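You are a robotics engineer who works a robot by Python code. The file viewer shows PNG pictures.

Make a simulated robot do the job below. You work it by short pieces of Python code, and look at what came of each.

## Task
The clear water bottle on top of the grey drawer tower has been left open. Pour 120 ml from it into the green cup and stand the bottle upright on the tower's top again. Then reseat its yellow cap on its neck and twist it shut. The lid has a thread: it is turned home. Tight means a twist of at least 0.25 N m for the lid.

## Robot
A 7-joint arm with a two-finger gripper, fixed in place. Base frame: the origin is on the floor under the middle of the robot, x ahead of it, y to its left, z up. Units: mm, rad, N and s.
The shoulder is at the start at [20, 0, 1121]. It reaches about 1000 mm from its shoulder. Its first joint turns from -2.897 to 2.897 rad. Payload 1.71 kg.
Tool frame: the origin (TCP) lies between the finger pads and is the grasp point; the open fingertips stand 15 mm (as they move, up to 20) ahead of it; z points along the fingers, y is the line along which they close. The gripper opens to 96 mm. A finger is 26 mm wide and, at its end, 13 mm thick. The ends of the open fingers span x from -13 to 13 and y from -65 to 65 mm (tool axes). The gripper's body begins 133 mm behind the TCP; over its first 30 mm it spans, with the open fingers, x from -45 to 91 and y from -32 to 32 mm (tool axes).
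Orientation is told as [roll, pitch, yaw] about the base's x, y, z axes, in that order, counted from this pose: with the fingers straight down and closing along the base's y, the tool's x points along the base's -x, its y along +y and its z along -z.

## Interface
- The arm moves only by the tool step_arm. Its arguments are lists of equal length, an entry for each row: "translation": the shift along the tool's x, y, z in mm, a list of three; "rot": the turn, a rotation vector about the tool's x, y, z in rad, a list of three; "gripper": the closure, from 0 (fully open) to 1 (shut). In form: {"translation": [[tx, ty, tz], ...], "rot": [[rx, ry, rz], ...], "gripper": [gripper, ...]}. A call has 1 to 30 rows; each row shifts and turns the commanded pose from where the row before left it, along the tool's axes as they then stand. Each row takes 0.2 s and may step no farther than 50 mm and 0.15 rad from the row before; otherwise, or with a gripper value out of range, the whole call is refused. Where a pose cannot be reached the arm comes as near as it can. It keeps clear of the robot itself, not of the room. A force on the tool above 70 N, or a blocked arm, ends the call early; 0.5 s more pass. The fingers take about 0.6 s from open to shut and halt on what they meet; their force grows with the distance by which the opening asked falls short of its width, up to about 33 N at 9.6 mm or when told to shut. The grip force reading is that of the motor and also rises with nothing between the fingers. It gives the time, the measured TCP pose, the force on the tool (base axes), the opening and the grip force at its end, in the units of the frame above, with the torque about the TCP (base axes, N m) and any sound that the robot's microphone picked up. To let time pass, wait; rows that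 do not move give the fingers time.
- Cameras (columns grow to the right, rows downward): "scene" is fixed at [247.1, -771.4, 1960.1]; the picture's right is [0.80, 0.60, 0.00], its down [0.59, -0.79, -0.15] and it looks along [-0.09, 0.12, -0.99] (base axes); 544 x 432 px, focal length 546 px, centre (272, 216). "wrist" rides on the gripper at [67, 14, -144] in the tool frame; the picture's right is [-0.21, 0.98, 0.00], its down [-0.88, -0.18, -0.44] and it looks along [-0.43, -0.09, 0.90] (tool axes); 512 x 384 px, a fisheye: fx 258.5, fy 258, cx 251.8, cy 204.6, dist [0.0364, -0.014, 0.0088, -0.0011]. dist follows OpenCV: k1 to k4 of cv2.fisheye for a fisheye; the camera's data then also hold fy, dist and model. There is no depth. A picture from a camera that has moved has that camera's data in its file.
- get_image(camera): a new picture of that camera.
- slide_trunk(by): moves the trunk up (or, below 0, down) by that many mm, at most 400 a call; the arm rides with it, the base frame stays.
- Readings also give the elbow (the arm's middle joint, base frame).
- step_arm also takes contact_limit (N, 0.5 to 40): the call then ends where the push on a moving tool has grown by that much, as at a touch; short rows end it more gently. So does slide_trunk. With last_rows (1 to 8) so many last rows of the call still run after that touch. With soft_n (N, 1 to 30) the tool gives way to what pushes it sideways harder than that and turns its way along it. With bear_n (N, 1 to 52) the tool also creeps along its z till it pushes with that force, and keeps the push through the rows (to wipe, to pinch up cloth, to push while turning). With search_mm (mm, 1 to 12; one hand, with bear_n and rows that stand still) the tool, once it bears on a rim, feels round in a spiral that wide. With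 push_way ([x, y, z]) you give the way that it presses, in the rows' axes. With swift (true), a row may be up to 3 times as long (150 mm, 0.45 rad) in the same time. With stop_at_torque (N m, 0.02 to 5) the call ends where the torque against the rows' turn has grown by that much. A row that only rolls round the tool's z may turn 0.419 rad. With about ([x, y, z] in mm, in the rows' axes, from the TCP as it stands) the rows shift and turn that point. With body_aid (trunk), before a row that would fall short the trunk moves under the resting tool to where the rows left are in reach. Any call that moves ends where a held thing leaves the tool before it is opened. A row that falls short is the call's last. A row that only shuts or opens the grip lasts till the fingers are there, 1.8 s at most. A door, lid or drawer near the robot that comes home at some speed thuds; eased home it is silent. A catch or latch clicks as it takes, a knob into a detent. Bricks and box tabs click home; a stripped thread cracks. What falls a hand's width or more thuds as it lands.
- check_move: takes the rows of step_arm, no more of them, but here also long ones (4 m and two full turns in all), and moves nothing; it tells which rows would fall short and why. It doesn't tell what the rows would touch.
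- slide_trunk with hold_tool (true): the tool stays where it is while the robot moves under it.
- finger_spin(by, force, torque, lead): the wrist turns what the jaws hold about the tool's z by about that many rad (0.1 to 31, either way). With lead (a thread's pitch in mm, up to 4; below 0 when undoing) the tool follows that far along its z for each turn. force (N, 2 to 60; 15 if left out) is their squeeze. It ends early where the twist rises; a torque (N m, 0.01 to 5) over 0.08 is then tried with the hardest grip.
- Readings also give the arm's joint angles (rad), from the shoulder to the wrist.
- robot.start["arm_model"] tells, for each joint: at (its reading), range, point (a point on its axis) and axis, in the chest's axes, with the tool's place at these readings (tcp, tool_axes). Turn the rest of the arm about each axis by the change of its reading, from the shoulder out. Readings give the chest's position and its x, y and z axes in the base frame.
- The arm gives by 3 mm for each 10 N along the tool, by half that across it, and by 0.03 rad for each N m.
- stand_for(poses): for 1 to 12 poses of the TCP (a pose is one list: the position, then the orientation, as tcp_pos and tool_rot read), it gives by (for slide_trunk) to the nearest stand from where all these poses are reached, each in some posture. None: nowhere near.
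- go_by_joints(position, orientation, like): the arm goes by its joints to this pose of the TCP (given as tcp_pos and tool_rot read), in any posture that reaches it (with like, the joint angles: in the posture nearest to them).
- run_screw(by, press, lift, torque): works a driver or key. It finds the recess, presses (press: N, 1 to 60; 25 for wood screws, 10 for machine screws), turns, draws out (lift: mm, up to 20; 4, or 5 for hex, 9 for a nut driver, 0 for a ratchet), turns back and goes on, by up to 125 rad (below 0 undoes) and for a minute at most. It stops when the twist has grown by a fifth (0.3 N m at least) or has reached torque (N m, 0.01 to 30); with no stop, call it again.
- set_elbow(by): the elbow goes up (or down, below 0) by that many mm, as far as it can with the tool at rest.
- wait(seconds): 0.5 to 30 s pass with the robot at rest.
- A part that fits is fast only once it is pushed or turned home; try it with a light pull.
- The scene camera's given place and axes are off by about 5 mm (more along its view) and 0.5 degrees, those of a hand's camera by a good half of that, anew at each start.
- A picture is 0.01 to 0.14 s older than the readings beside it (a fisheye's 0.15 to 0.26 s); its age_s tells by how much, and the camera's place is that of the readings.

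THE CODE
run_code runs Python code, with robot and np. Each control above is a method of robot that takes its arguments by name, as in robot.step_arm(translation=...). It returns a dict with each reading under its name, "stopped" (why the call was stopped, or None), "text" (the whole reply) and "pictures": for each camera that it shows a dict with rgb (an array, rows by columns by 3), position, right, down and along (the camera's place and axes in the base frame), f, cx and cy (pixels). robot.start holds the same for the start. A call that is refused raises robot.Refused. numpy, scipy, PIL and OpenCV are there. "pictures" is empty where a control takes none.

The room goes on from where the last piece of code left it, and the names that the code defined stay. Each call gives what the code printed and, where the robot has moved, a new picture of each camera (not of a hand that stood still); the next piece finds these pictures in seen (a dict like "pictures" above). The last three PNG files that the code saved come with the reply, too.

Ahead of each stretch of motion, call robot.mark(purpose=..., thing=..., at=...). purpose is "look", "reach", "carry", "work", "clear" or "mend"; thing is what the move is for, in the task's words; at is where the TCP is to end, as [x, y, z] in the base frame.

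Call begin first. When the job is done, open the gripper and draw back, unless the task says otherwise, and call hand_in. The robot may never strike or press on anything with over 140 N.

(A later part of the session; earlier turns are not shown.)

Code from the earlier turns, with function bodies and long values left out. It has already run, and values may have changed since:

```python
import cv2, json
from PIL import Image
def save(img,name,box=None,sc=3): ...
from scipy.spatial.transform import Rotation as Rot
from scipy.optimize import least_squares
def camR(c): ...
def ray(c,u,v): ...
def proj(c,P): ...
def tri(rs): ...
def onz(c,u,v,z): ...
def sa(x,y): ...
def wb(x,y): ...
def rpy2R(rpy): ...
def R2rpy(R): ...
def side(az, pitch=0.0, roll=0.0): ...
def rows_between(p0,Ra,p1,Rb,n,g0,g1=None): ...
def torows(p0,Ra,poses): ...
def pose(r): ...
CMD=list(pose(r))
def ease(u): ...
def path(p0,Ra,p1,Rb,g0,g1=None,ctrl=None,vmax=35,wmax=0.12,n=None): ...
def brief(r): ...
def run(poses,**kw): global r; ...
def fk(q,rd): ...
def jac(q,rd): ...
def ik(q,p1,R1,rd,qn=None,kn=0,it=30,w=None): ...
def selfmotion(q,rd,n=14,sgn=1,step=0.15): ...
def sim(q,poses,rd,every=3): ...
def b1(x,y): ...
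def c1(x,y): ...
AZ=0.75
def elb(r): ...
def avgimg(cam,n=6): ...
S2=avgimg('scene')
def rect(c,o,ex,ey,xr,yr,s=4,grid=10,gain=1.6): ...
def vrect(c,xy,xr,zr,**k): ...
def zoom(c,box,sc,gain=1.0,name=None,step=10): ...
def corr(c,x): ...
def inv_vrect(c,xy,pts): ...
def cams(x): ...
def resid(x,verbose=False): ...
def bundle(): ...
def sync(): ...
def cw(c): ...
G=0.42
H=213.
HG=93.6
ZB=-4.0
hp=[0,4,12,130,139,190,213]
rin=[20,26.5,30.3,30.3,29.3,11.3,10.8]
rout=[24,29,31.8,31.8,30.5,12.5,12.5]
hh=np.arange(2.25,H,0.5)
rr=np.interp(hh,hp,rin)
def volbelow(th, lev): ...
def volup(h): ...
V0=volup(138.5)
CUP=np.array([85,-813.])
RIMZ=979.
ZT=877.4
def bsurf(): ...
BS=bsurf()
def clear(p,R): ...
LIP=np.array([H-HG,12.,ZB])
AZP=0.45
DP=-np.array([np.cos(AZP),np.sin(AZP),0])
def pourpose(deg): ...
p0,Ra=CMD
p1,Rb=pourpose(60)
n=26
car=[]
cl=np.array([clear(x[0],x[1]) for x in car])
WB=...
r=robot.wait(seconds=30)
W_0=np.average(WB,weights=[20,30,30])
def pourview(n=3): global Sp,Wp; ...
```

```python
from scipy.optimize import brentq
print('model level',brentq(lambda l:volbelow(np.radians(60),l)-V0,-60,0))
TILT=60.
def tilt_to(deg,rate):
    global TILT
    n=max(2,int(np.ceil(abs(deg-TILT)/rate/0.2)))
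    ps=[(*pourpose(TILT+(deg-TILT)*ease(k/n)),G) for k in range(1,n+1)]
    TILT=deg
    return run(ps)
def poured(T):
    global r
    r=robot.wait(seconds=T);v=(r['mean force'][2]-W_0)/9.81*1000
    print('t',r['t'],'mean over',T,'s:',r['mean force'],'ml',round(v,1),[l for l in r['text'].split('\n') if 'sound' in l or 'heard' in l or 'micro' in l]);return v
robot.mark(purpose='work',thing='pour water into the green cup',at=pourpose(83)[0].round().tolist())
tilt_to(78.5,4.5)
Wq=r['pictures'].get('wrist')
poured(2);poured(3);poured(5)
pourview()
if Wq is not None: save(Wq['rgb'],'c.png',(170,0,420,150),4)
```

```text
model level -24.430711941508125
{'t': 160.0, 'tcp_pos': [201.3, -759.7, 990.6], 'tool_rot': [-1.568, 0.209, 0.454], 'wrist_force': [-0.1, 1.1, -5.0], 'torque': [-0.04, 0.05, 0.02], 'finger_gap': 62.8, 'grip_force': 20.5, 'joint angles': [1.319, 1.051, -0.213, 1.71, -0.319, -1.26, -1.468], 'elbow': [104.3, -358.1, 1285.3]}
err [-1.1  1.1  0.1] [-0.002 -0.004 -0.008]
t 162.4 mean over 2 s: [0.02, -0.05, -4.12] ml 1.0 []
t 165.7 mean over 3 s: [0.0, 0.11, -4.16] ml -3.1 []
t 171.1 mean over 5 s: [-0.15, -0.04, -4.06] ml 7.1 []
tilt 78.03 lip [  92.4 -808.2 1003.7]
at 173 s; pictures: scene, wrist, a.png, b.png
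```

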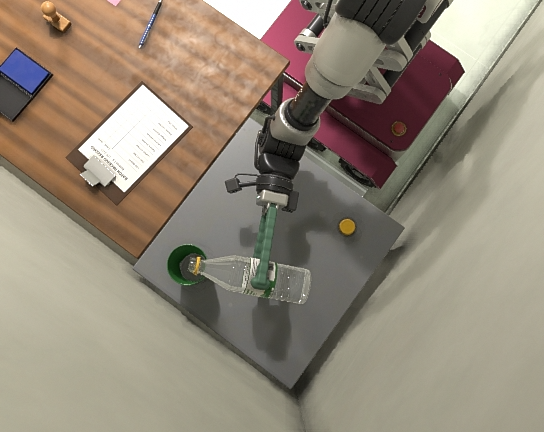

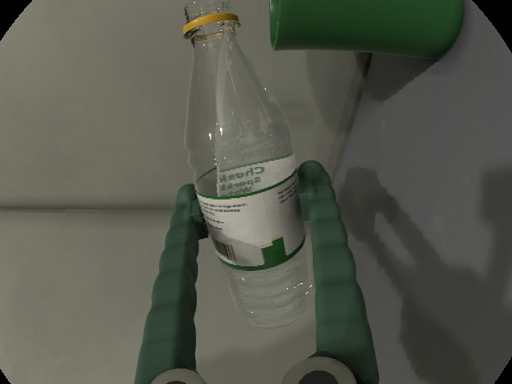

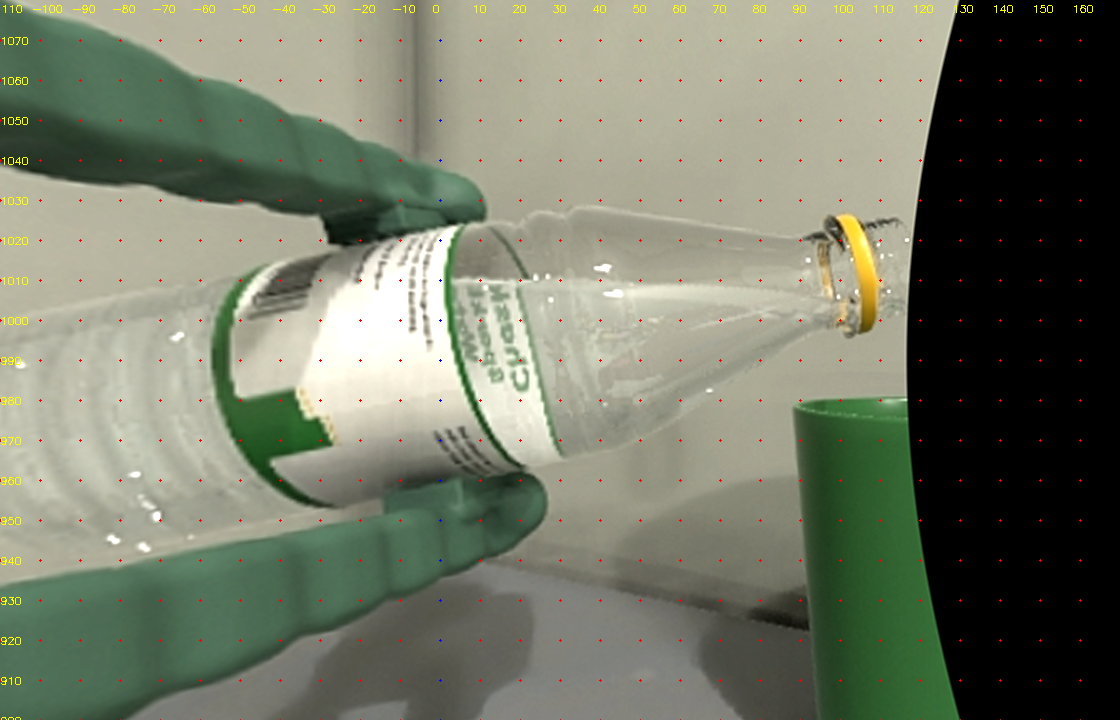

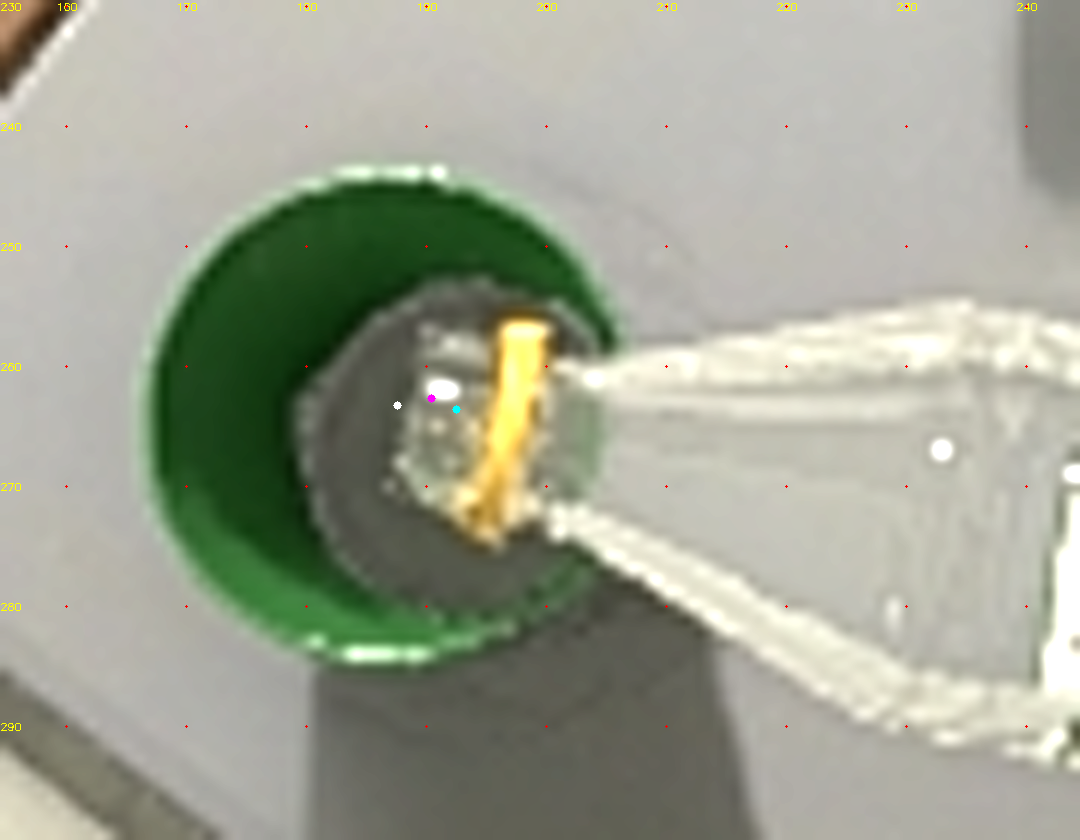

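```python
tilt_to(82,2.5)
Wq=avgimg('wrist',1);Sq=avgimg('scene',1)
poured(3);poured(5);poured(10);poured(15)
pourview()
can=np.zeros((600,1640,3),np.uint8);can[:600,:1000]=zoom(Wq,(170,0,420,150),4,1.6);can[:560,1000:1630]=zoom(Sq,(155,225,245,305),7,1.4)
Image.fromarray(can).save('c.png')
```

```text
{'t': 174.3, 'tcp_pos': [201.3, -760.0, 994.9], 'tool_rot': [-1.573, 0.143, 0.453], 'wrist_force': [0.2, 0.8, -4.3], 'torque': [0.0, 0.02, 0.05], 'finger_gap': 62.8, 'grip_force': 20.9, 'joint angles': [1.333, 1.044, -0.194, 1.716, -0.323, -1.258, -1.417], 'elbow': [99.5, -359.2, 1288.8]}
err [-1.5  0.5  0.6] [ 0.003 -0.003 -0.003]
t 178.8 mean over 3 s: [-0.06, 0.06, -3.59] ml 55.0 []
t 184.2 mean over 5 s: [0.09, 0.0, -3.5] ml 64.2 []
t 194.5 mean over 10 s: [0.02, 0.08, -3.41] ml 73.4 []
t 209.5 mean over 15 s: [-0.06, 0.01, -3.38] ml 76.5 []
tilt 81.81 lip [  91.8 -808.9 1000.1]
at 210 s; pictures: scene, wrist, a.png, b.png, c.png
```

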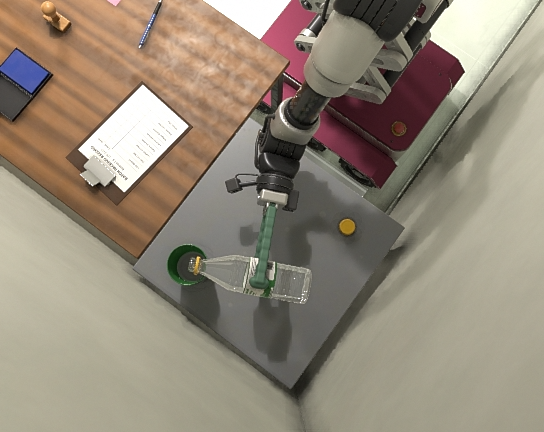

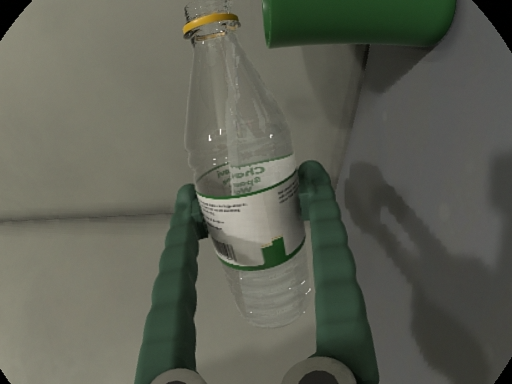

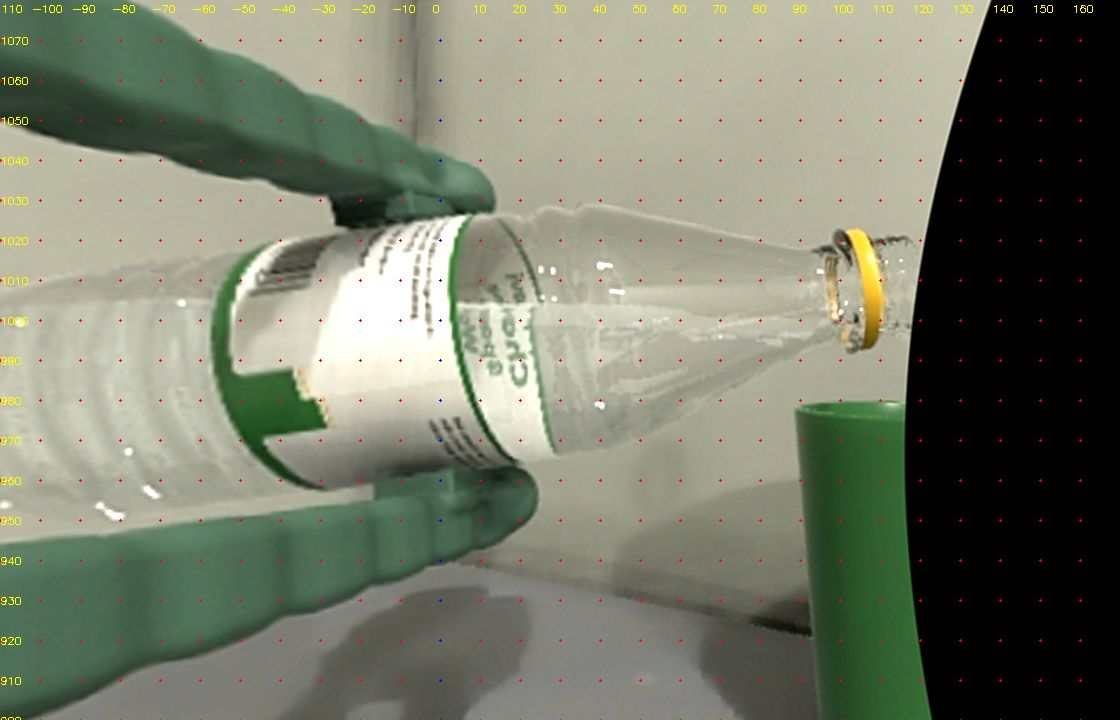

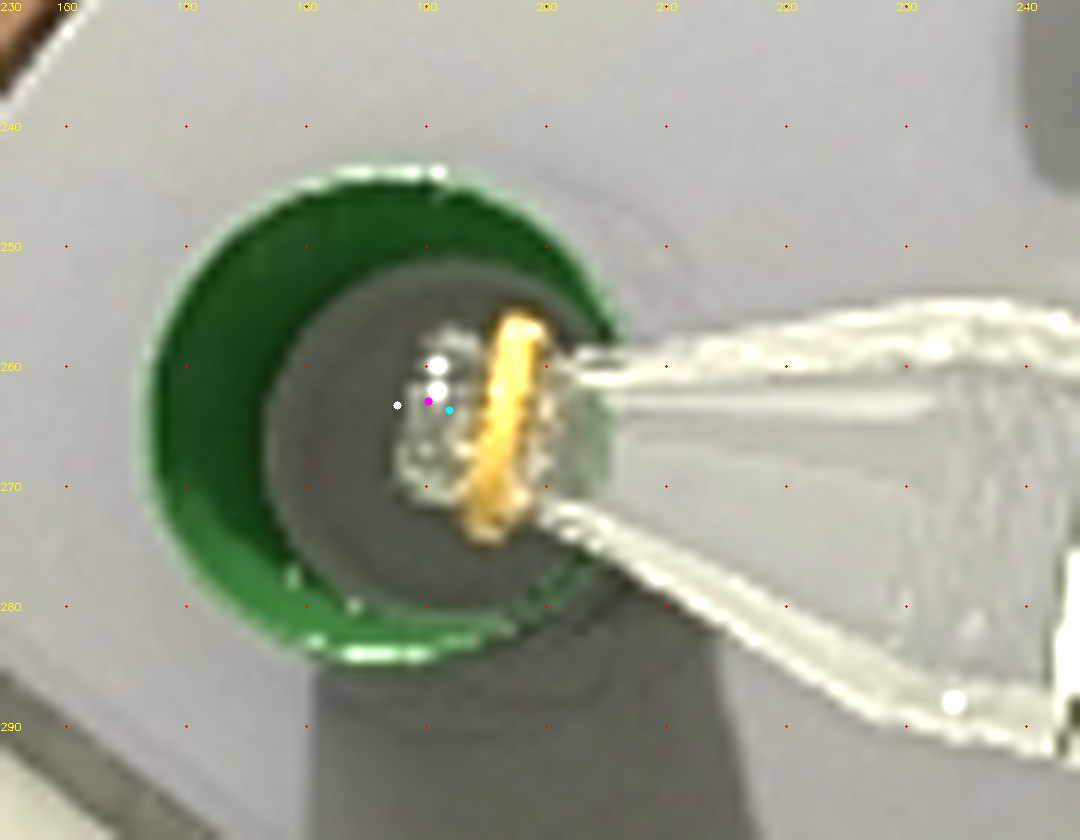

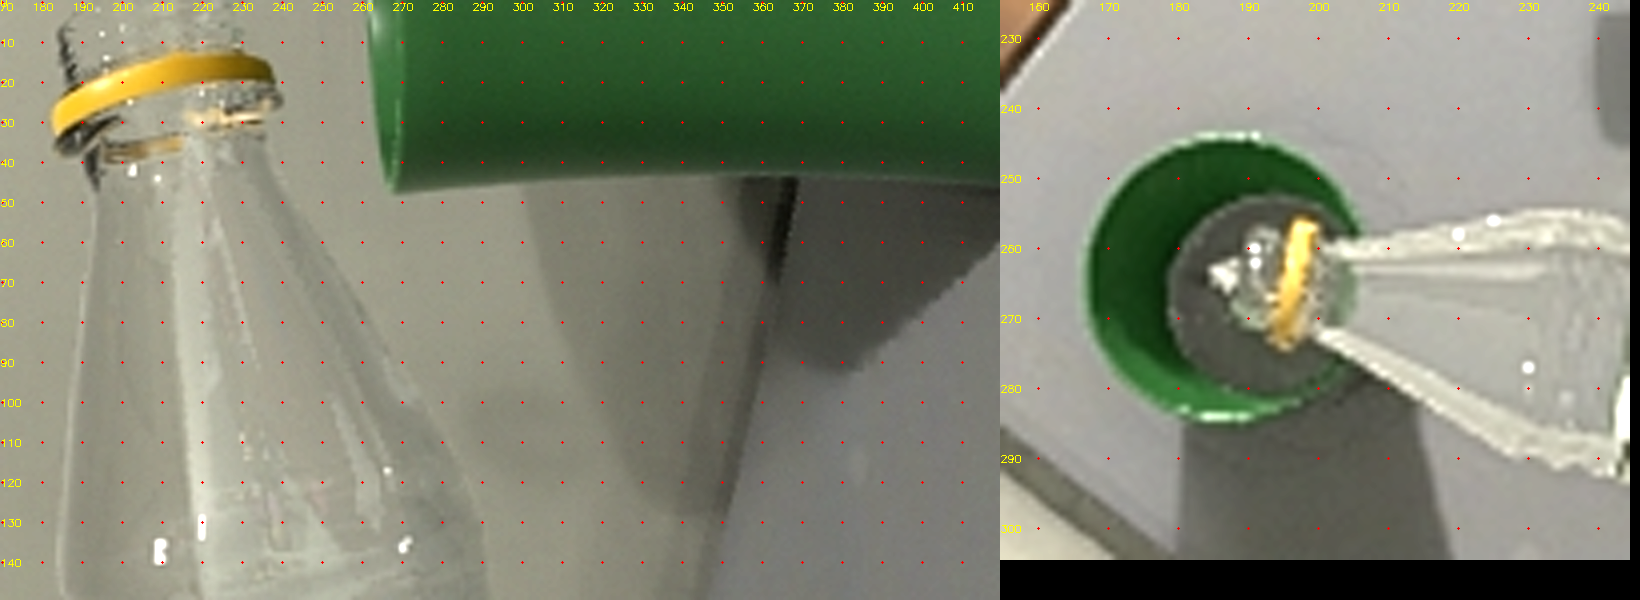

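```python
v=poured(30)
need=120-v
d=float(np.clip(need/21.7-0.12,1.2,2.1))
print('step',d)
tilt_to(TILT+d,2.0)
poured(4);poured(6);poured(10)
v2=poured(20)
pourview()
```

```text
t 239.5 mean over 30 s: [0.03, 0.04, -3.46] ml 68.3 []
step 2.1
{'t': 241.0, 'tcp_pos': [201.6, -759.9, 998.5], 'tool_rot': [-1.57, 0.108, 0.452], 'wrist_force': [0.3, 0.3, -2.8], 'torque': [0.0, 0.02, 0.01], 'finger_gap': 62.8, 'grip_force': 20.6, 'joint angles': [1.339, 1.031, -0.185, 1.719, -0.328, -1.248, -1.389], 'elbow': [94.9, -355.0, 1292.6]}
err [-1.3  0.6  0.6] [-0.001 -0.002 -0.005]
t 245.4 mean over 4 s: [-0.02, -0.04, -3.22] ml 92.8 []
t 251.8 mean over 6 s: [-0.03, 0.13, -2.98] ml 117.2 []
t 261.8 mean over 10 s: [-0.04, -0.05, -3.02] ml 113.1 []
t 281.8 mean over 20 s: [-0.04, 0.04, -3.03] ml 112.1 []
tilt 83.7 lip [  92.  -808.6  999.7]
at 282 s; pictures: scene, wrist, a.png, b.png
```

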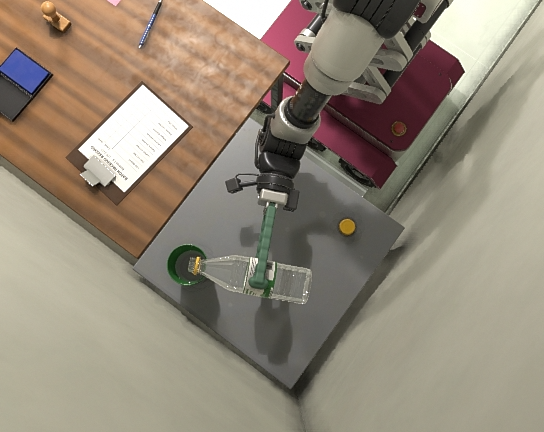

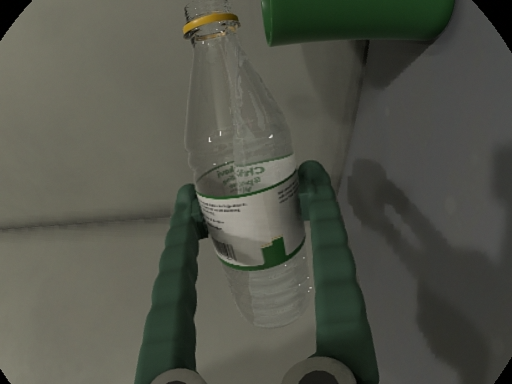

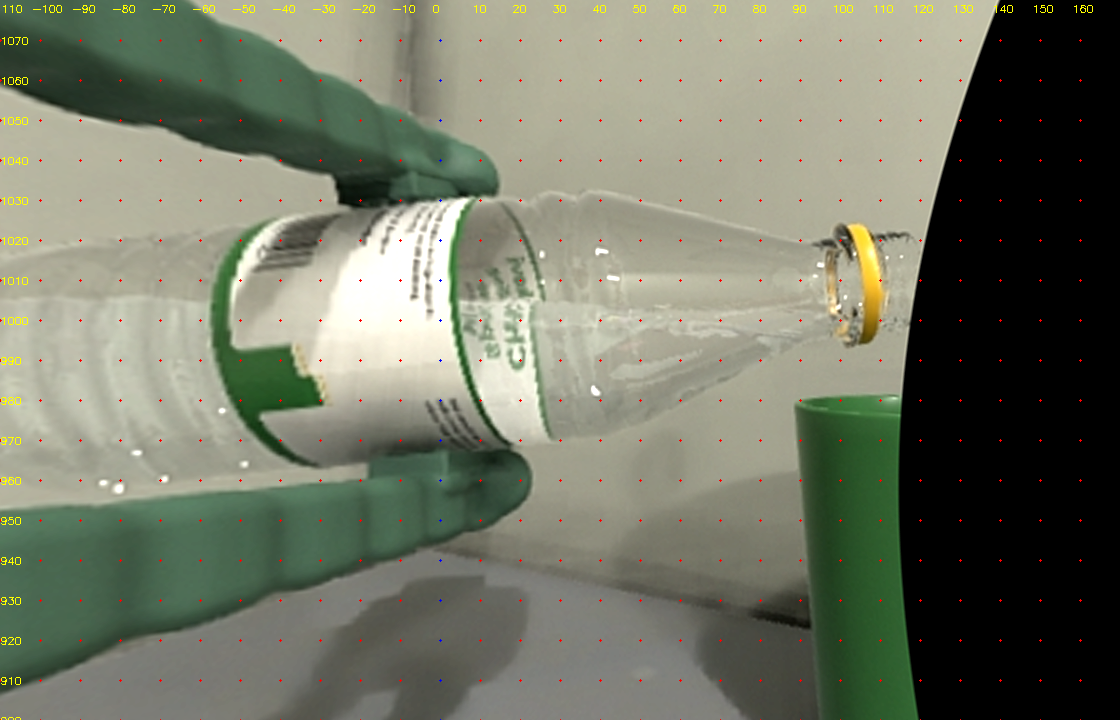

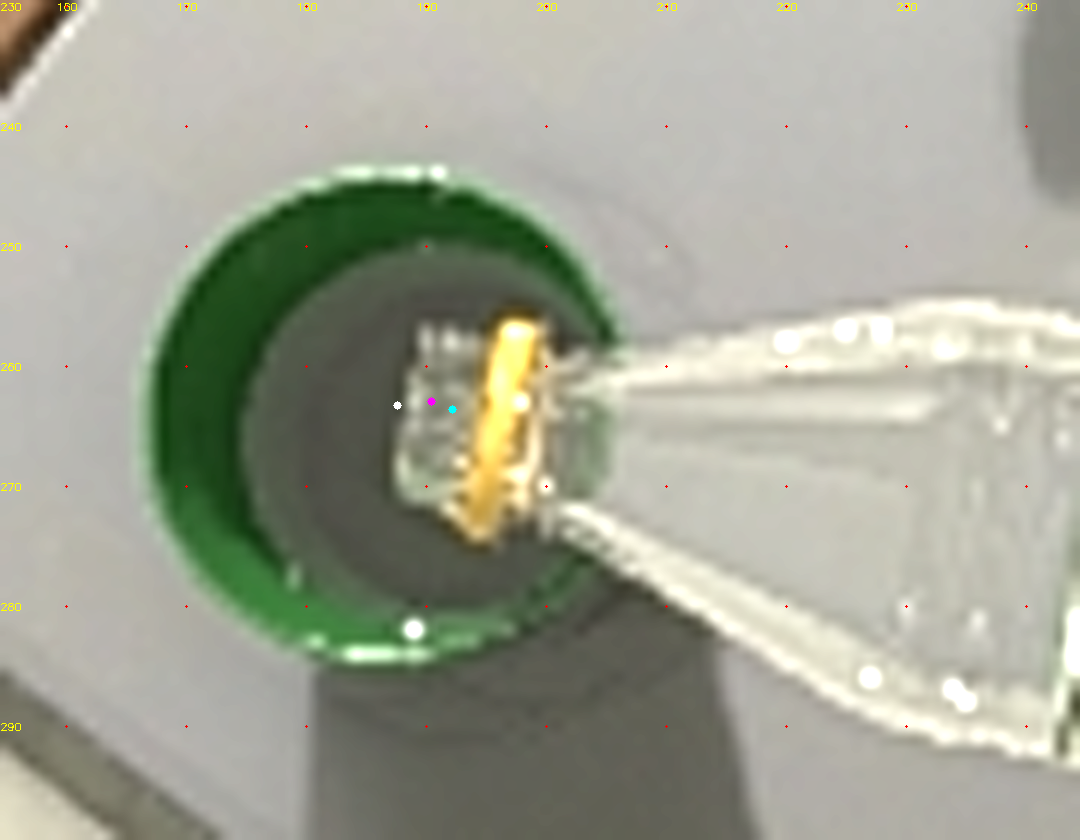

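```python
vs=[poured(30) for i in range(3)];print(np.mean(vs))
Sp=avgimg('scene',8)
def edgefit(c,cen,rad,angs,chan,dr=2.5):
    from scipy.ndimage import map_coordinates,gaussian_filter1d
    pts=[]
    for a in angs:
        t=np.arange(rad-dr,rad+dr,0.05);u=cen[0]+t*np.cos(a);v=cen[1]+t*np.sin(a)
        f=map_coordinates(chan,[v,u],order=3);g=np.abs(gaussian_filter1d(f,6,order=1));i=g.argmax();pts.append((u[i],v[i]))
    return np.array(pts)
def circ(c,pts,z):
    P=np.array([onz(c,u,v,z)[:2] for u,v in pts])
    so=least_squares(lambda x:np.linalg.norm(P-x[:2],axis=1)-x[2],np.r_[P.mean(0),25],loss='soft_l1',f_scale=0.4);return so.x,np.std(so.fun)
cs=cw(Sp);f=Sp['rgb'].astype(float);f0=S2['rgb'].astype(float)
rim=edgefit(cs,(187.5,264),20.5,np.radians(np.arange(0,360,8)),f0[...,0]+f0[...,2],2)
cr,sd=circ(cs,rim,RIMZ);print('rim outer',cr,sd)
wat=edgefit(cs,(190.3,265.4),15.6,np.radians(np.arange(70,300,6)),f[...,0]+f[...,2],2)
bot=edgefit(cs,(194,267.2),13.4,np.radians(np.arange(80,300,6)),f0[...,1],1.8)
for z in (878,882,886): print('bottom',z,*circ(cs,bot,z))
for z in (915,920,925,930,935): print('water',z,*circ(cs,wat,z))
im=zoom(Sp,(160,238,215,292),16,1.5);im0=zoom(S2,(160,238,215,292),16,2.5)
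for I,ps_ in ((im,wat),(im0,rim),(im0,bot)):
    for u,v in ps_: cv2.circle(I,(int((u-160+.5)*16),int((v-238+.5)*16)),2,(255,0,255),-1)
Image.fromarray(np.hstack([im,im0])).save('a.png')
```

```text
t 311.8 mean over 30 s: [-0.03, 0.04, -3.03] ml 112.1 []
t 341.8 mean over 30 s: [0.02, 0.02, -3.02] ml 113.1 []
t 371.8 mean over 30 s: [-0.02, 0.01, -2.99] ml 116.2 []
113.82942575603134
rim outer [  84.467 -814.875   35.591] 1.003733435896019
bottom 878 [  83.886 -815.714   27.296] 0.4165246431947679
bottom 882 [  84.48  -815.548   27.196] 0.4149913483799376
bottom 886 [  85.074 -815.382   27.096] 0.4134580382002527
water 915 [  82.523 -816.064   30.804] 1.0401330466957412
water 920 [  83.298 -815.847   30.657] 1.035083331422468
water 925 [  84.072 -815.63    30.51 ] 1.0300334876514343
water 930 [  84.847 -815.413   30.363] 1.024983519040101
water 935 [  85.622 -815.196   30.216] 1.0199334322520008
at 372 s; pictures: scene, wrist, a.png
```

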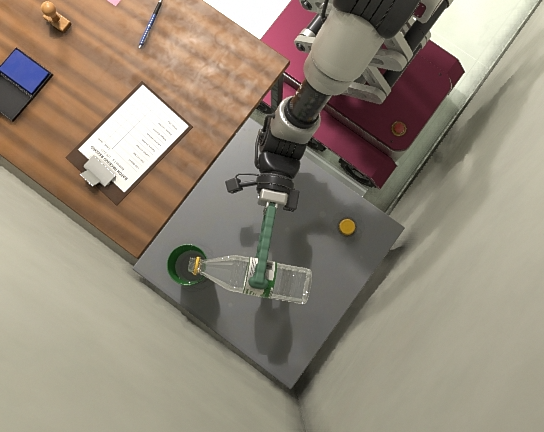

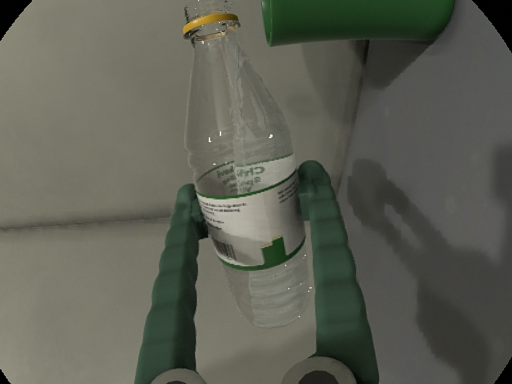

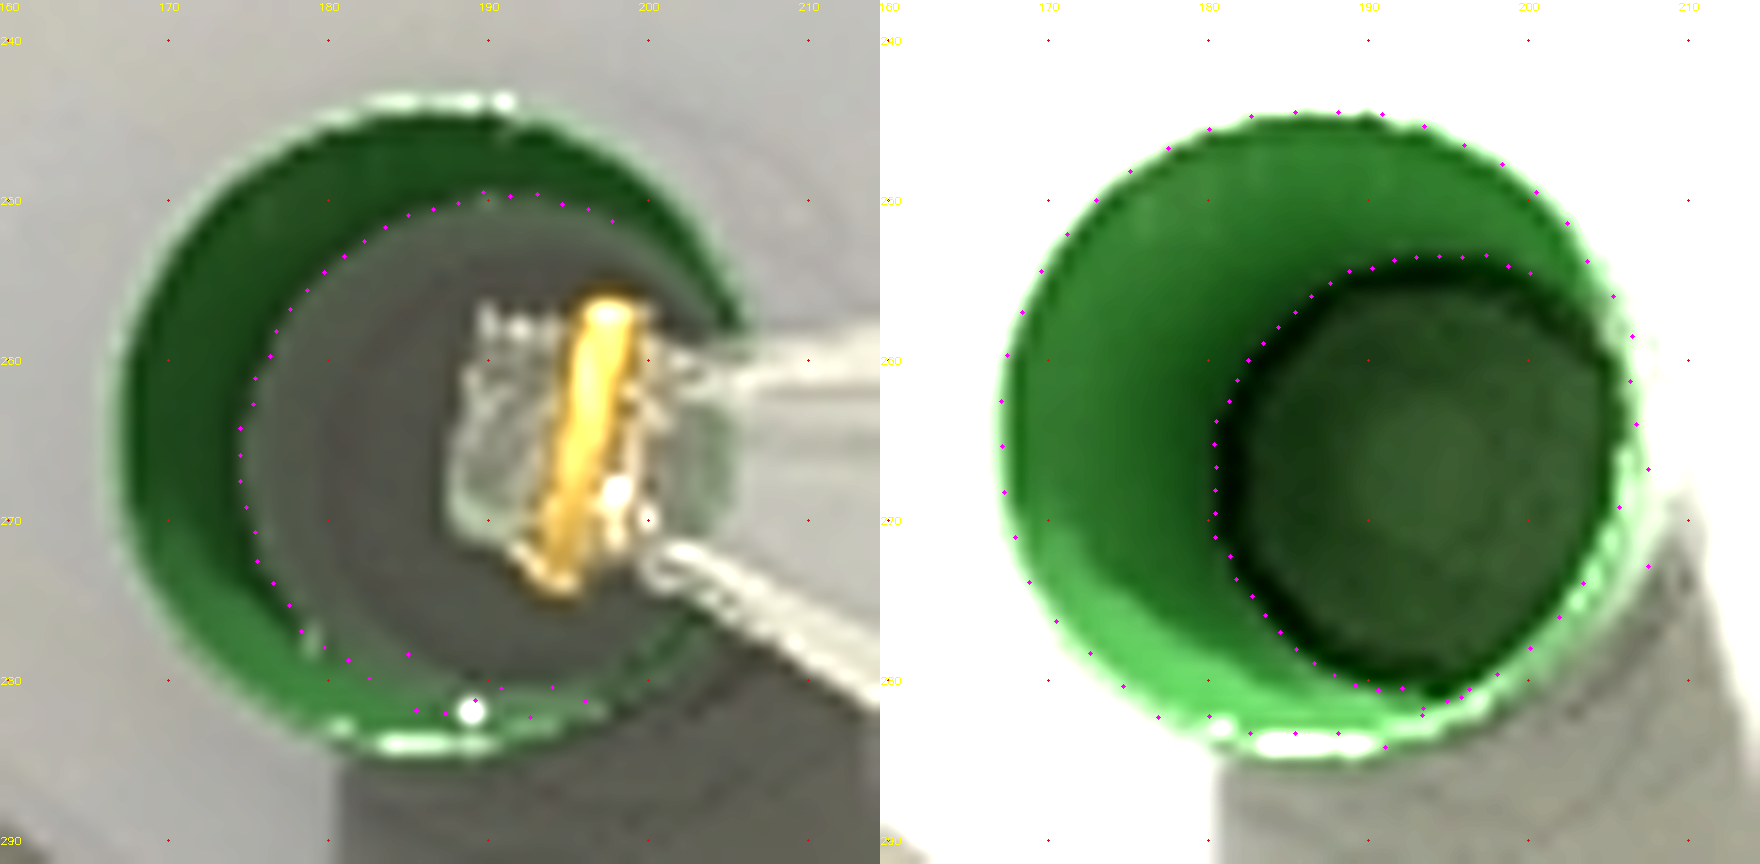

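```python
tilt_to(TILT+0.27,1.0)
poured(8)
vs=[poured(30) for i in range(3)];print(np.mean(vs))
Sp=avgimg('scene',6);f=Sp['rgb'].astype(float)
wat2=edgefit(cs,(190.3,265.4),15.6,np.radians(np.arange(70,300,6)),f[...,0]+f[...,2],2)
print('edge shift px',np.mean((np.linalg.norm(wat2-(190.3,265.4),axis=1)-np.linalg.norm(wat-(190.3,265.4),axis=1))[13:28]))
```

```text
{'t': 372.3, 'tcp_pos': [203.5, -759.5, 999.1], 'tool_rot': [-1.568, 0.102, 0.452], 'wrist_force': [0.9, 0.7, -3.1], 'torque': [-0.03, 0.04, 0.01], 'finger_gap': 62.8, 'grip_force': 20.8, 'joint angles': [1.339, 1.03, -0.183, 1.717, -0.328, -1.241, -1.382], 'elbow': [96.0, -354.4, 1295.5]}
err [0.6 1.  0.8] [-0.003 -0.002 -0.004]
t 380.7 mean over 8 s: [-0.02, 0.11, -3.04] ml 111.1 []
t 410.7 mean over 30 s: [0.0, -0.06, -2.94] ml 121.3 []
t 440.7 mean over 30 s: [0.01, -0.05, -2.96] ml 119.3 []
t 470.7 mean over 30 s: [0.08, 0.0, -3.0] ml 115.2 []
118.58647638464159
edge shift px 0.29666666666667457
at 471 s; pictures: scene, wrist
```

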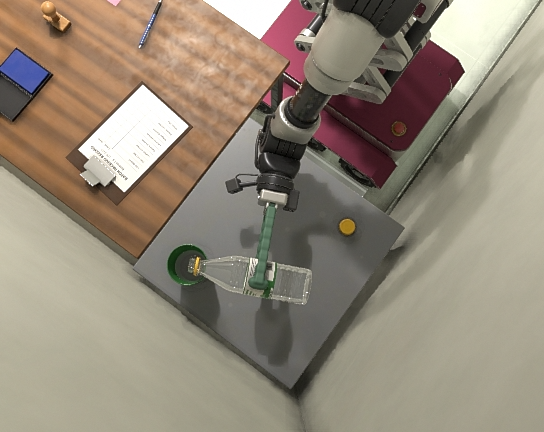

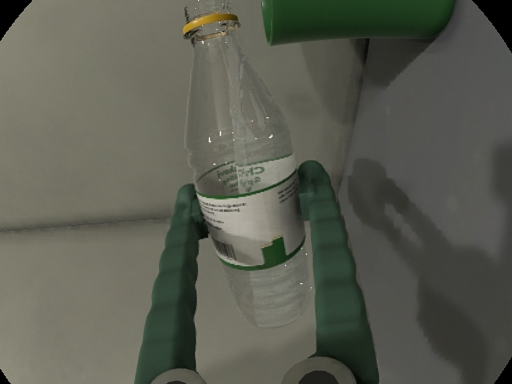

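```python
B1=np.array([160.,-640.]);AZS=0.35
Rs=side(AZS)
pset=np.r_[B1,971.]-Rs[:,2]*ZB
hov=pset+[0,0,6]
def backpath():
    out=[];n=30
    for k in range(1,n+1):
        s_=k/n
        deg=TILT*(1-ease(min(1,s_/0.9)))
        u=ease(np.clip((s_-0.2)/0.8,0,1))
        pa=pourpose(max(deg,45))[0]; 
        pa=np.r_[pourpose(TILT)[0][:2]+(pa[:2]-pourpose(TILT)[0][:2])*np.clip((deg-45)/20,0,1),pourpose(TILT)[0][2]]
        pp=pa*(1-u)+hov*u
        pp[2]=pa[2]+(hov[2]-pa[2])*ease(np.clip((s_-0.65)/0.35,0,1))
        out.append((pp,side(AZP+(AZS-AZP)*u,0,np.radians(deg)),G))
    return out
bp=backpath()
for x in bp[::2]: print(x[0].round(0),np.degrees(np.arccos(x[1][2,0])).round(0),[float(a) for a in clear(x[0],x[1])],'lip',(x[0]+x[1]@LIP).round(0))
q=sim(np.array(r['joint angles']),bp,r,every=5)
qset=q
print(robot.check_move(**torows(CMD[0],CMD[1],bp))['text'])
def down(psi):
    # fingers down, tool x (camera side) heading psi from -y, positive = clockwise seen from above
    x=np.array([-np.sin(psi),-np.cos(psi),0]);z=np.array([0,0,-1.])
    return np.stack([x,np.cross(z,x),z],1)
pw=pset-Rs[:,2]*70+[0,0,35];Rw=side(AZS,0.35,0)
q=sim(qset,path(pset,Rs,pw,Rw,0),r,every=3);qw=q
CAP=np.array([279.1,-570.9,887.])
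for psi in (0,0.3):
    qc=ik([1.15,0.7,0,1.4,0,0.9,-2.7],CAP+[0,0,90],down(psi),r,it=50);print('cap',psi,qc,fk(qc,r)[2][3])
    qn=ik([1.4,0.7,0,1.0,0,1.4,-2.7],np.r_[B1,1130],down(psi),r,it=50);print('neck',psi,qn,fk(qn,r)[2][3])
```

```text
[ 203. -760.  998.] 84.0 [12.9, 80.8, 99.3, 77.2] lip [  93. -809.  999.]
[ 203. -761.  998.] 81.0 [16.1, 77.4, 99.7, 77.4] lip [  93. -809. 1004.]
[ 202. -761.  998.] 77.0 [21.3, 71.3, 101.2, 77.8] lip [  93. -809. 1014.]
[ 200. -761.  998.] 70.0 [26.9, 63.4, 104.9, 79.1] lip [  93. -808. 1027.]
[ 195. -758.  998.] 62.0 [32.1, 54.1, 112.2, 85.1] lip [  93. -803. 1043.]
[ 193. -750.  998.] 54.0 [40.3, 45.0, 118.2, 97.9] lip [  98. -790. 1059.]
[ 194. -736.  998.] 45.0 [53.4, 36.9, 123.2, 116.4] lip [ 109. -771. 1075.]
[ 190. -724.  998.] 35.0 [63.6, 30.6, 135.5, 135.4] lip [ 116. -752. 1089.]
[ 185. -709.  998.] 26.0 [74.8, 26.3, 149.3, 153.4] lip [ 125. -731. 1100.]
[ 180. -695.  998.] 18.0 [85.0, 24.5, 163.5, 170.1] lip [ 134. -710. 1108.]
[ 175. -681.  997.] 11.0 [94.2, 23.3, 176.7, 185.9] lip [ 142. -690. 1112.]
[ 170. -668.  993.] 5.0 [102.1, 20.1, 188.2, 200.1] lip [ 148. -672. 1111.]
[ 166. -657.  987.] 1.0 [109.5, 15.4, 196.8, 211.8] lip [ 151. -658. 1106.]
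[ 163. -649.  981.] 0.0 [115.5, 10.2, 201.4, 220.2] lip [ 151. -649. 1101.]
[ 162. -644.  978.] 0.0 [118.9, 6.5, 203.0, 224.6] lip [ 149. -645. 1097.]
1 [ 203. -760.  998.] [ 1.34  1.03 -0.18  1.71 -0.32 -1.24 -1.39] elbow [ 119. -357. 1290.] wrist [  91. -529.  998.]
6 [ 201. -761.  998.] [ 1.3   1.04 -0.24  1.71 -0.31 -1.26 -1.52] elbow [ 131. -356. 1287.] wrist [  89. -530.  998.]
11 [ 193. -750.  998.] [ 1.22  1.05 -0.36  1.76 -0.27 -1.31 -1.79] elbow [ 155. -349. 1285.] wrist [  84. -517.  998.]
16 [ 187. -717.  998.] [ 1.1   1.05 -0.5   1.89 -0.18 -1.41 -2.13] elbow [ 191. -335. 1285.] wrist [  84. -481.  998.]
21 [ 175. -681.  997.] [ 0.99  1.07 -0.61  2.03 -0.11 -1.51 -2.4 ] elbow [ 223. -321. 1280.] wrist [  79. -442.  997.]
26 [ 164. -652.  984.] [ 0.94  1.11 -0.65  2.12 -0.04 -1.6  -2.54] elbow [ 242. -317. 1264.] wrist [  74. -412.  984.]
30 [ 161. -644.  977.] [ 0.94  1.13 -0.64  2.14 -0.02 -1.62 -2.55] elbow [ 244. -319. 1259.] wrist [  73. -402.  977.]
every row is in reach
1 [ 159. -637.  975.] [ 0.93  1.11 -0.66  2.17 -0.05 -1.61 -2.55] elbow [ 244. -315. 1265.] wrist [  71. -396.  984.]
4 [ 140. -585. 1002.] [ 0.85  0.87 -0.82  2.36 -0.37 -1.35 -2.51] elbow [ 236. -262. 1354.] wrist [  56. -355. 1082.]
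5 [ 137. -578. 1006.] [ 0.83  0.83 -0.84  2.38 -0.42 -1.3  -2.5 ] elbow [ 233. -253. 1366.] wrist [  55. -351. 1094.]
cap 0 [ 1.182  0.775  0.014  1.334  0.007  1.026 -2.747] [ 160.111 -286.163 1376.08 ]
neck 0 [ 1.415  0.783  0.062  0.863 -0.027  1.493 -2.94 ] [  93.015 -307.178 1374.94 ]
cap 0.3 [ 1.14   0.776 -0.061  1.334  0.068  1.027 -2.488] [ 169.724 -282.172 1375.749]
neck 0.3 [ 1.39   0.782  0.001  0.864  0.016  1.493 -2.661] [  98.445 -306.124 1374.979]
at 471 s; pictures: scene, wrist
```

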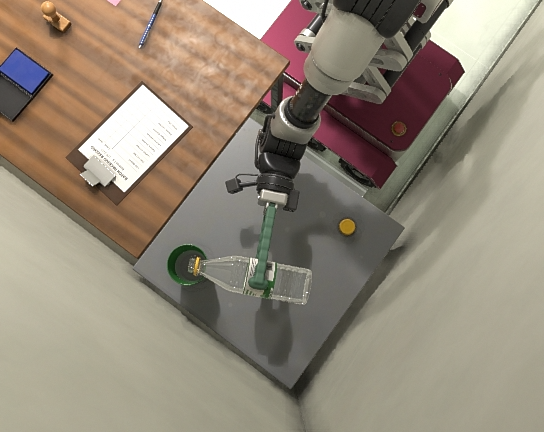

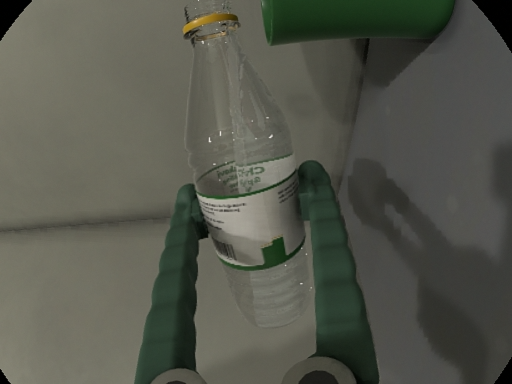

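```python
AZS=0.48;Rs=side(AZS);pset=np.r_[B1,971.]-Rs[:,2]*ZB;hov=pset+[0,0,7]
bp=backpath()
q=sim(np.array(r['joint angles']),bp,r,every=10)
robot.mark(purpose='carry',thing='clear water bottle onto the tower top',at=pset.round().tolist())
run(bp);print('elbow',elb(r),r['chest position'])
if not r['stopped']:
    r=robot.wait(seconds=1.5)
    poured(20)
    W5=avgimg('wrist',4);S5=avgimg('scene',4);r5=r
    p,R=pose(r);bb=p+R@np.array([0,0,ZB])
    Image.fromarray(vrect(cw(W5),bb[:2],(-70,70),(850,1120),s=4)).save('a.png')
    print(R)
```

```text
1 [ 203. -760.  998.] [ 1.34  1.03 -0.18  1.71 -0.32 -1.24 -1.39] elbow [ 119. -357. 1290.] wrist [  91. -529.  998.]
11 [ 193. -750.  998.] [ 1.22  1.05 -0.36  1.76 -0.29 -1.32 -1.79] elbow [ 153. -350. 1284.] wrist [  81. -519.  998.]
21 [ 175. -681.  997.] [ 1.04  1.08 -0.62  2.   -0.22 -1.57 -2.38] elbow [ 210. -330. 1276.] wrist [  58. -451.  997.]
30 [ 162. -644.  978.] [ 1.    1.14 -0.67  2.1  -0.19 -1.71 -2.54] elbow [ 224. -333. 1253.] wrist [  43. -416.  978.]
{'t': 477.2, 'tcp_pos': [162.2, -642.3, 979.4], 'tool_rot': [1.08, 1.568, 3.133], 'wrist_force': [0.2, 0.2, -2.8], 'torque': [0.0, 0.01, -0.02], 'finger_gap': 62.8, 'grip_force': 20.1, 'joint angles': [0.998, 1.154, -0.679, 2.103, -0.183, -1.719, -2.532], 'elbow': [206.0, -333.1, 1257.8]}
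err [0.4 1.2 1.4] [ 0.002 -0.001 -0.002]
elbow [ 226. -333. 1253.] [18.1, -0.8, 1121.0]
t 498.7 mean over 20 s: [0.0, 0.02, -2.98] ml 117.2 []
view [ 0.565 -0.825  0.   ] ex [-0.825 -0.565  0.   ] cam [  77.447 -518.519 1048.108] dist 145.92716143355577
[[ 0.004 -0.886  0.463]
 [-0.    -0.463 -0.886]
 [ 1.     0.003 -0.002]]
at 499 s; pictures: scene, wrist, a.png
```

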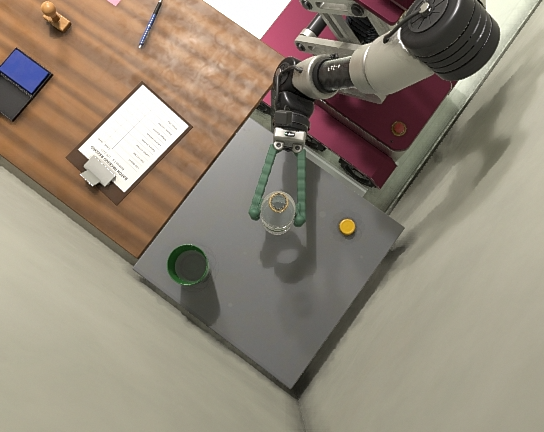

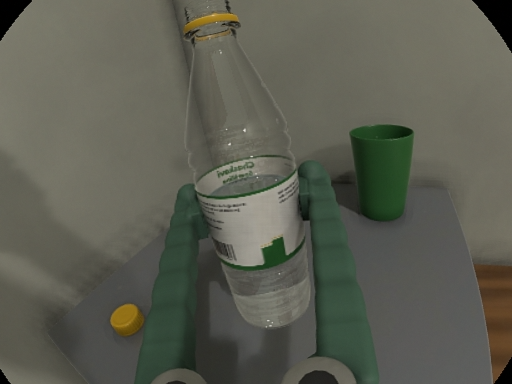

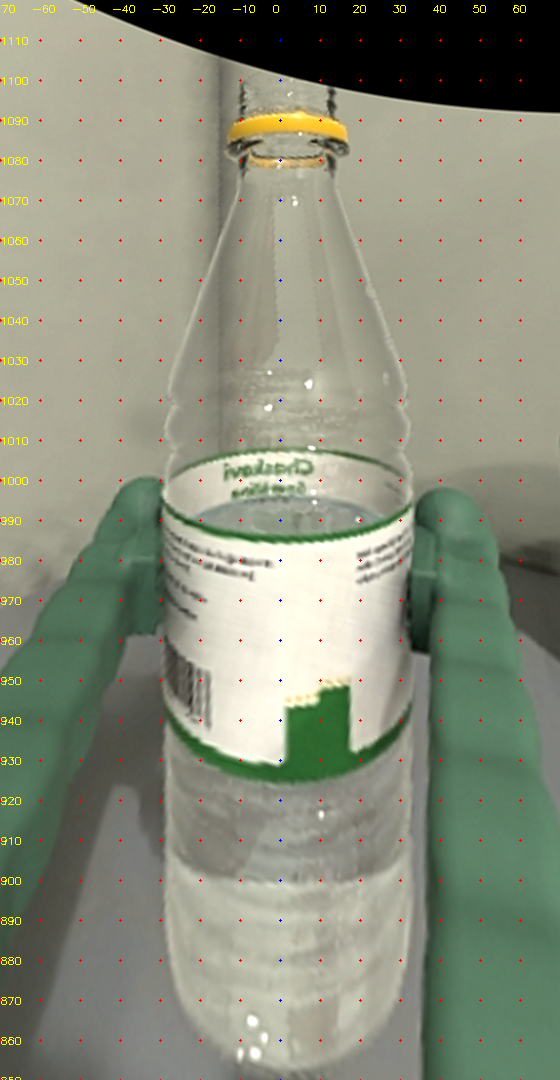

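```python
sync()
p0,Ra=CMD
run([(p0-[0,0,z],Ra,G) for z in (2,4,5.5,6.5,7.5,8.3,9,9.7,10.4,11)],contact_limit=3)
r=robot.wait(seconds=1);brief(r)
```

```text
t: 501.0
tcp_pos: [162.0, -642.4, 971.1]
tool_rot: [1.426, 1.569, -2.806]
wrist_force: [0.0, 0.3, -1.4]
torque: [-0.02, -0.07, 0.02]
finger_gap: 62.8
grip_force: 20.2
joint angles: [1.002, 1.173, -0.672, 2.093, -0.171, -1.726, -2.534]
elbow: [205.4, -331.9, 1250.6]
joints allow a turn about the tool's z of: [6.283, -1.571]
trunk travel left (down, up): [-201.0, 185.0]
chest position: [18.0, -0.8, 1120.9]
chest axes: [[0.9999, 0.0, -0.0165], [0.0, 1.0, 0.0002], [0.0165, -0.0002, 0.9999]]
stops so far: 1
stopped in row 9: the force on the tool changed by as much as was asked; the commanded pose now lies on the row's line, as far along as the tool got
{'t': 502.0, 'tcp_pos': [161.9, -642.4, 971.2], 'tool_rot': [1.042, 1.57, 3.093], 'wrist_force': [0.0, 0.2, -2.4], 'mean force': [0.28, -0.11, -2.28], 'torque': [0.0, -0.02, 0.0], 'finger_gap': 62.8, 'grip_force': 20.0, 'joint angles': [1.002, 1.173, -0.672, 2.093, -0.171, -1.726, -2.532], 'elbow': [206.0, -336.0, 1250.4]}
at 502 s; pictures: scene, wrist
```

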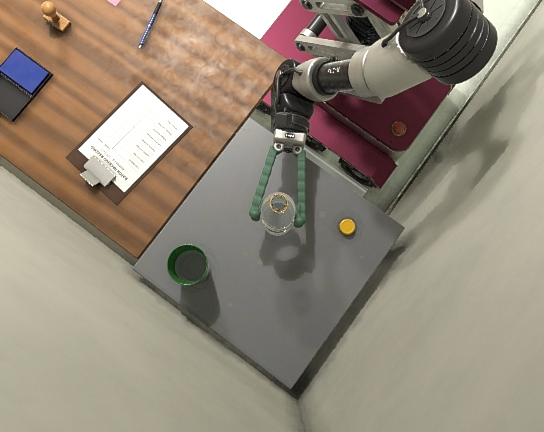

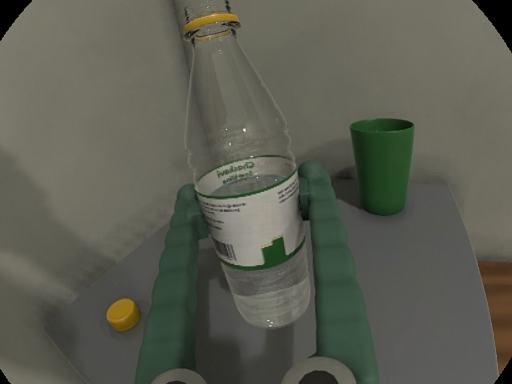

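```python
sync();pset_m,Rset_m=CMD
r6=r;W6=avgimg('wrist',4);S6=avgimg('scene',4)
B1=(pset_m+Rset_m@np.array([0,0,ZB]))[:2];print(B1)
def handpts(gap=96):
    P=[];Rr=[]
    for z in np.arange(-130,8,10.):
        for sy in (-1,1):
            P.append([0,sy*(24+(gap/2+9-24)*(z+130)/135),z]);Rr.append(14)
    for z in np.arange(-260,-140,15.): P.append([0,0,z]);Rr.append(50)
    P.append([70,14,-155]);Rr.append(30)
    return np.array(P),np.array(Rr)
def hclear(p,R,gap=96):
    P,Rr=handpts(gap);P=p+P@R.T
    rb=np.interp(P[:,2]-ZT,[0,139,190,213],[32,32,16,16])
    d=np.hypot(np.maximum(np.linalg.norm(P[:,:2]-B1,axis=1)-rb,0),np.maximum(P[:,2]-ZT-213,0))-Rr
    return [round(float(x)) for x in (d.min(),(P[:,2]-Rr).min()-ZT,395-(P[:,0]+Rr).max())]
pw=pset_m-Rs[:,2]*78+[8,0,12];Rw=side(AZS,0.35,0)
wd=path(pset_m,Rset_m,pw,Rw,0,vmax=18,ctrl=[pset_m-Rs[:,2]*45])
for x in wd: print(x[0].round(0),hclear(x[0],x[1]))
qw=sim(np.array(r['joint angles']),wd,r,every=2)
PSI=0.0
for hz in (100,):
    pc=CAP+[0,0,hz]
    qc=ik([1.15,0.7,0,1.4,0,0.9,-2.7],pc,down(PSI),r,it=50);print(qc)
    for u in np.linspace(0,1,11):
        pp,RR,pts,_=fk(qw+(qc-qw)*u,r);print(round(u,1),pp.round(0),RR[:,2].round(2),hclear(pp,RR),pts[3].round(0))
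```

```text
[ 160.052 -638.852]
[ 160. -638.  971.] [8, 47, 172]
[ 154. -627.  972.] [11, 55, 177]
[ 148. -613.  973.] [16, 67, 184]
[ 142. -598.  976.] [24, 81, 190]
[ 137. -585.  979.] [31, 88, 194]
[ 135. -576.  982.] [37, 91, 197]
[ 134. -573.  983.] [40, 92, 198]
1 [ 160. -638.  971.] [ 1.    1.16 -0.68  2.11 -0.18 -1.72 -2.53] elbow [ 227. -333. 1250.] wrist [  41. -410.  976.]
3 [ 148. -613.  973.] [ 0.96  1.1  -0.75  2.22 -0.3  -1.67 -2.51] elbow [ 231. -321. 1274.] wrist [  30. -387. 1008.]
5 [ 137. -585.  979.] [ 0.92  1.02 -0.84  2.31 -0.45 -1.57 -2.49] elbow [ 235. -300. 1307.] wrist [  23. -366. 1050.]
7 [ 134. -573.  983.] [ 0.89  0.97 -0.89  2.35 -0.53 -1.51 -2.47] elbow [ 236. -287. 1325.] wrist [  22. -359. 1071.]
[ 1.182  0.768  0.014  1.327  0.007  1.04  -2.746]
0.0 [ 134. -573.  983.] [ 0.43 -0.83 -0.34] [40, 92, 198] [ 236. -287. 1325.]
0.1 [ 126. -608.  956.] [ 0.33 -0.84 -0.42] [9, 62, 204] [ 228. -289. 1330.]
0.2 [ 121. -636.  934.] [ 0.22 -0.84 -0.5 ] [-14, 38, 206] [ 220. -291. 1335.]
0.3 [ 122. -657.  916.] [ 0.12 -0.81 -0.58] [-14, 20, 205] [ 212. -292. 1340.]
0.4 [ 128. -670.  905.] [ 0.03 -0.76 -0.65] [-14, 7, 198] [ 204. -292. 1346.]
0.5 [ 140. -674.  898.] [-0.04 -0.68 -0.73] [-22, 0, 186] [ 196. -292. 1351.]
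0.6 [ 159. -669.  898.] [-0.08 -0.58 -0.81] [-30, 0, 165] [ 189. -292. 1357.]
0.7 [ 184. -656.  905.] [-0.09 -0.46 -0.89] [-18, 8, 136] [ 181. -291. 1363.]
0.8 [ 214. -634.  922.] [-0.08 -0.32 -0.95] [-14, 26, 110] [ 174. -289. 1369.]
0.9 [ 247. -606.  949.] [-0.05 -0.16 -0.99] [1, 55, 78] [ 166. -287. 1375.]
1.0 [ 279. -571.  987.] [ 0. -0. -1.] [47, 96, 46] [ 159. -284. 1382.]
at 502 s; pictures: none, as the robot has not moved
```

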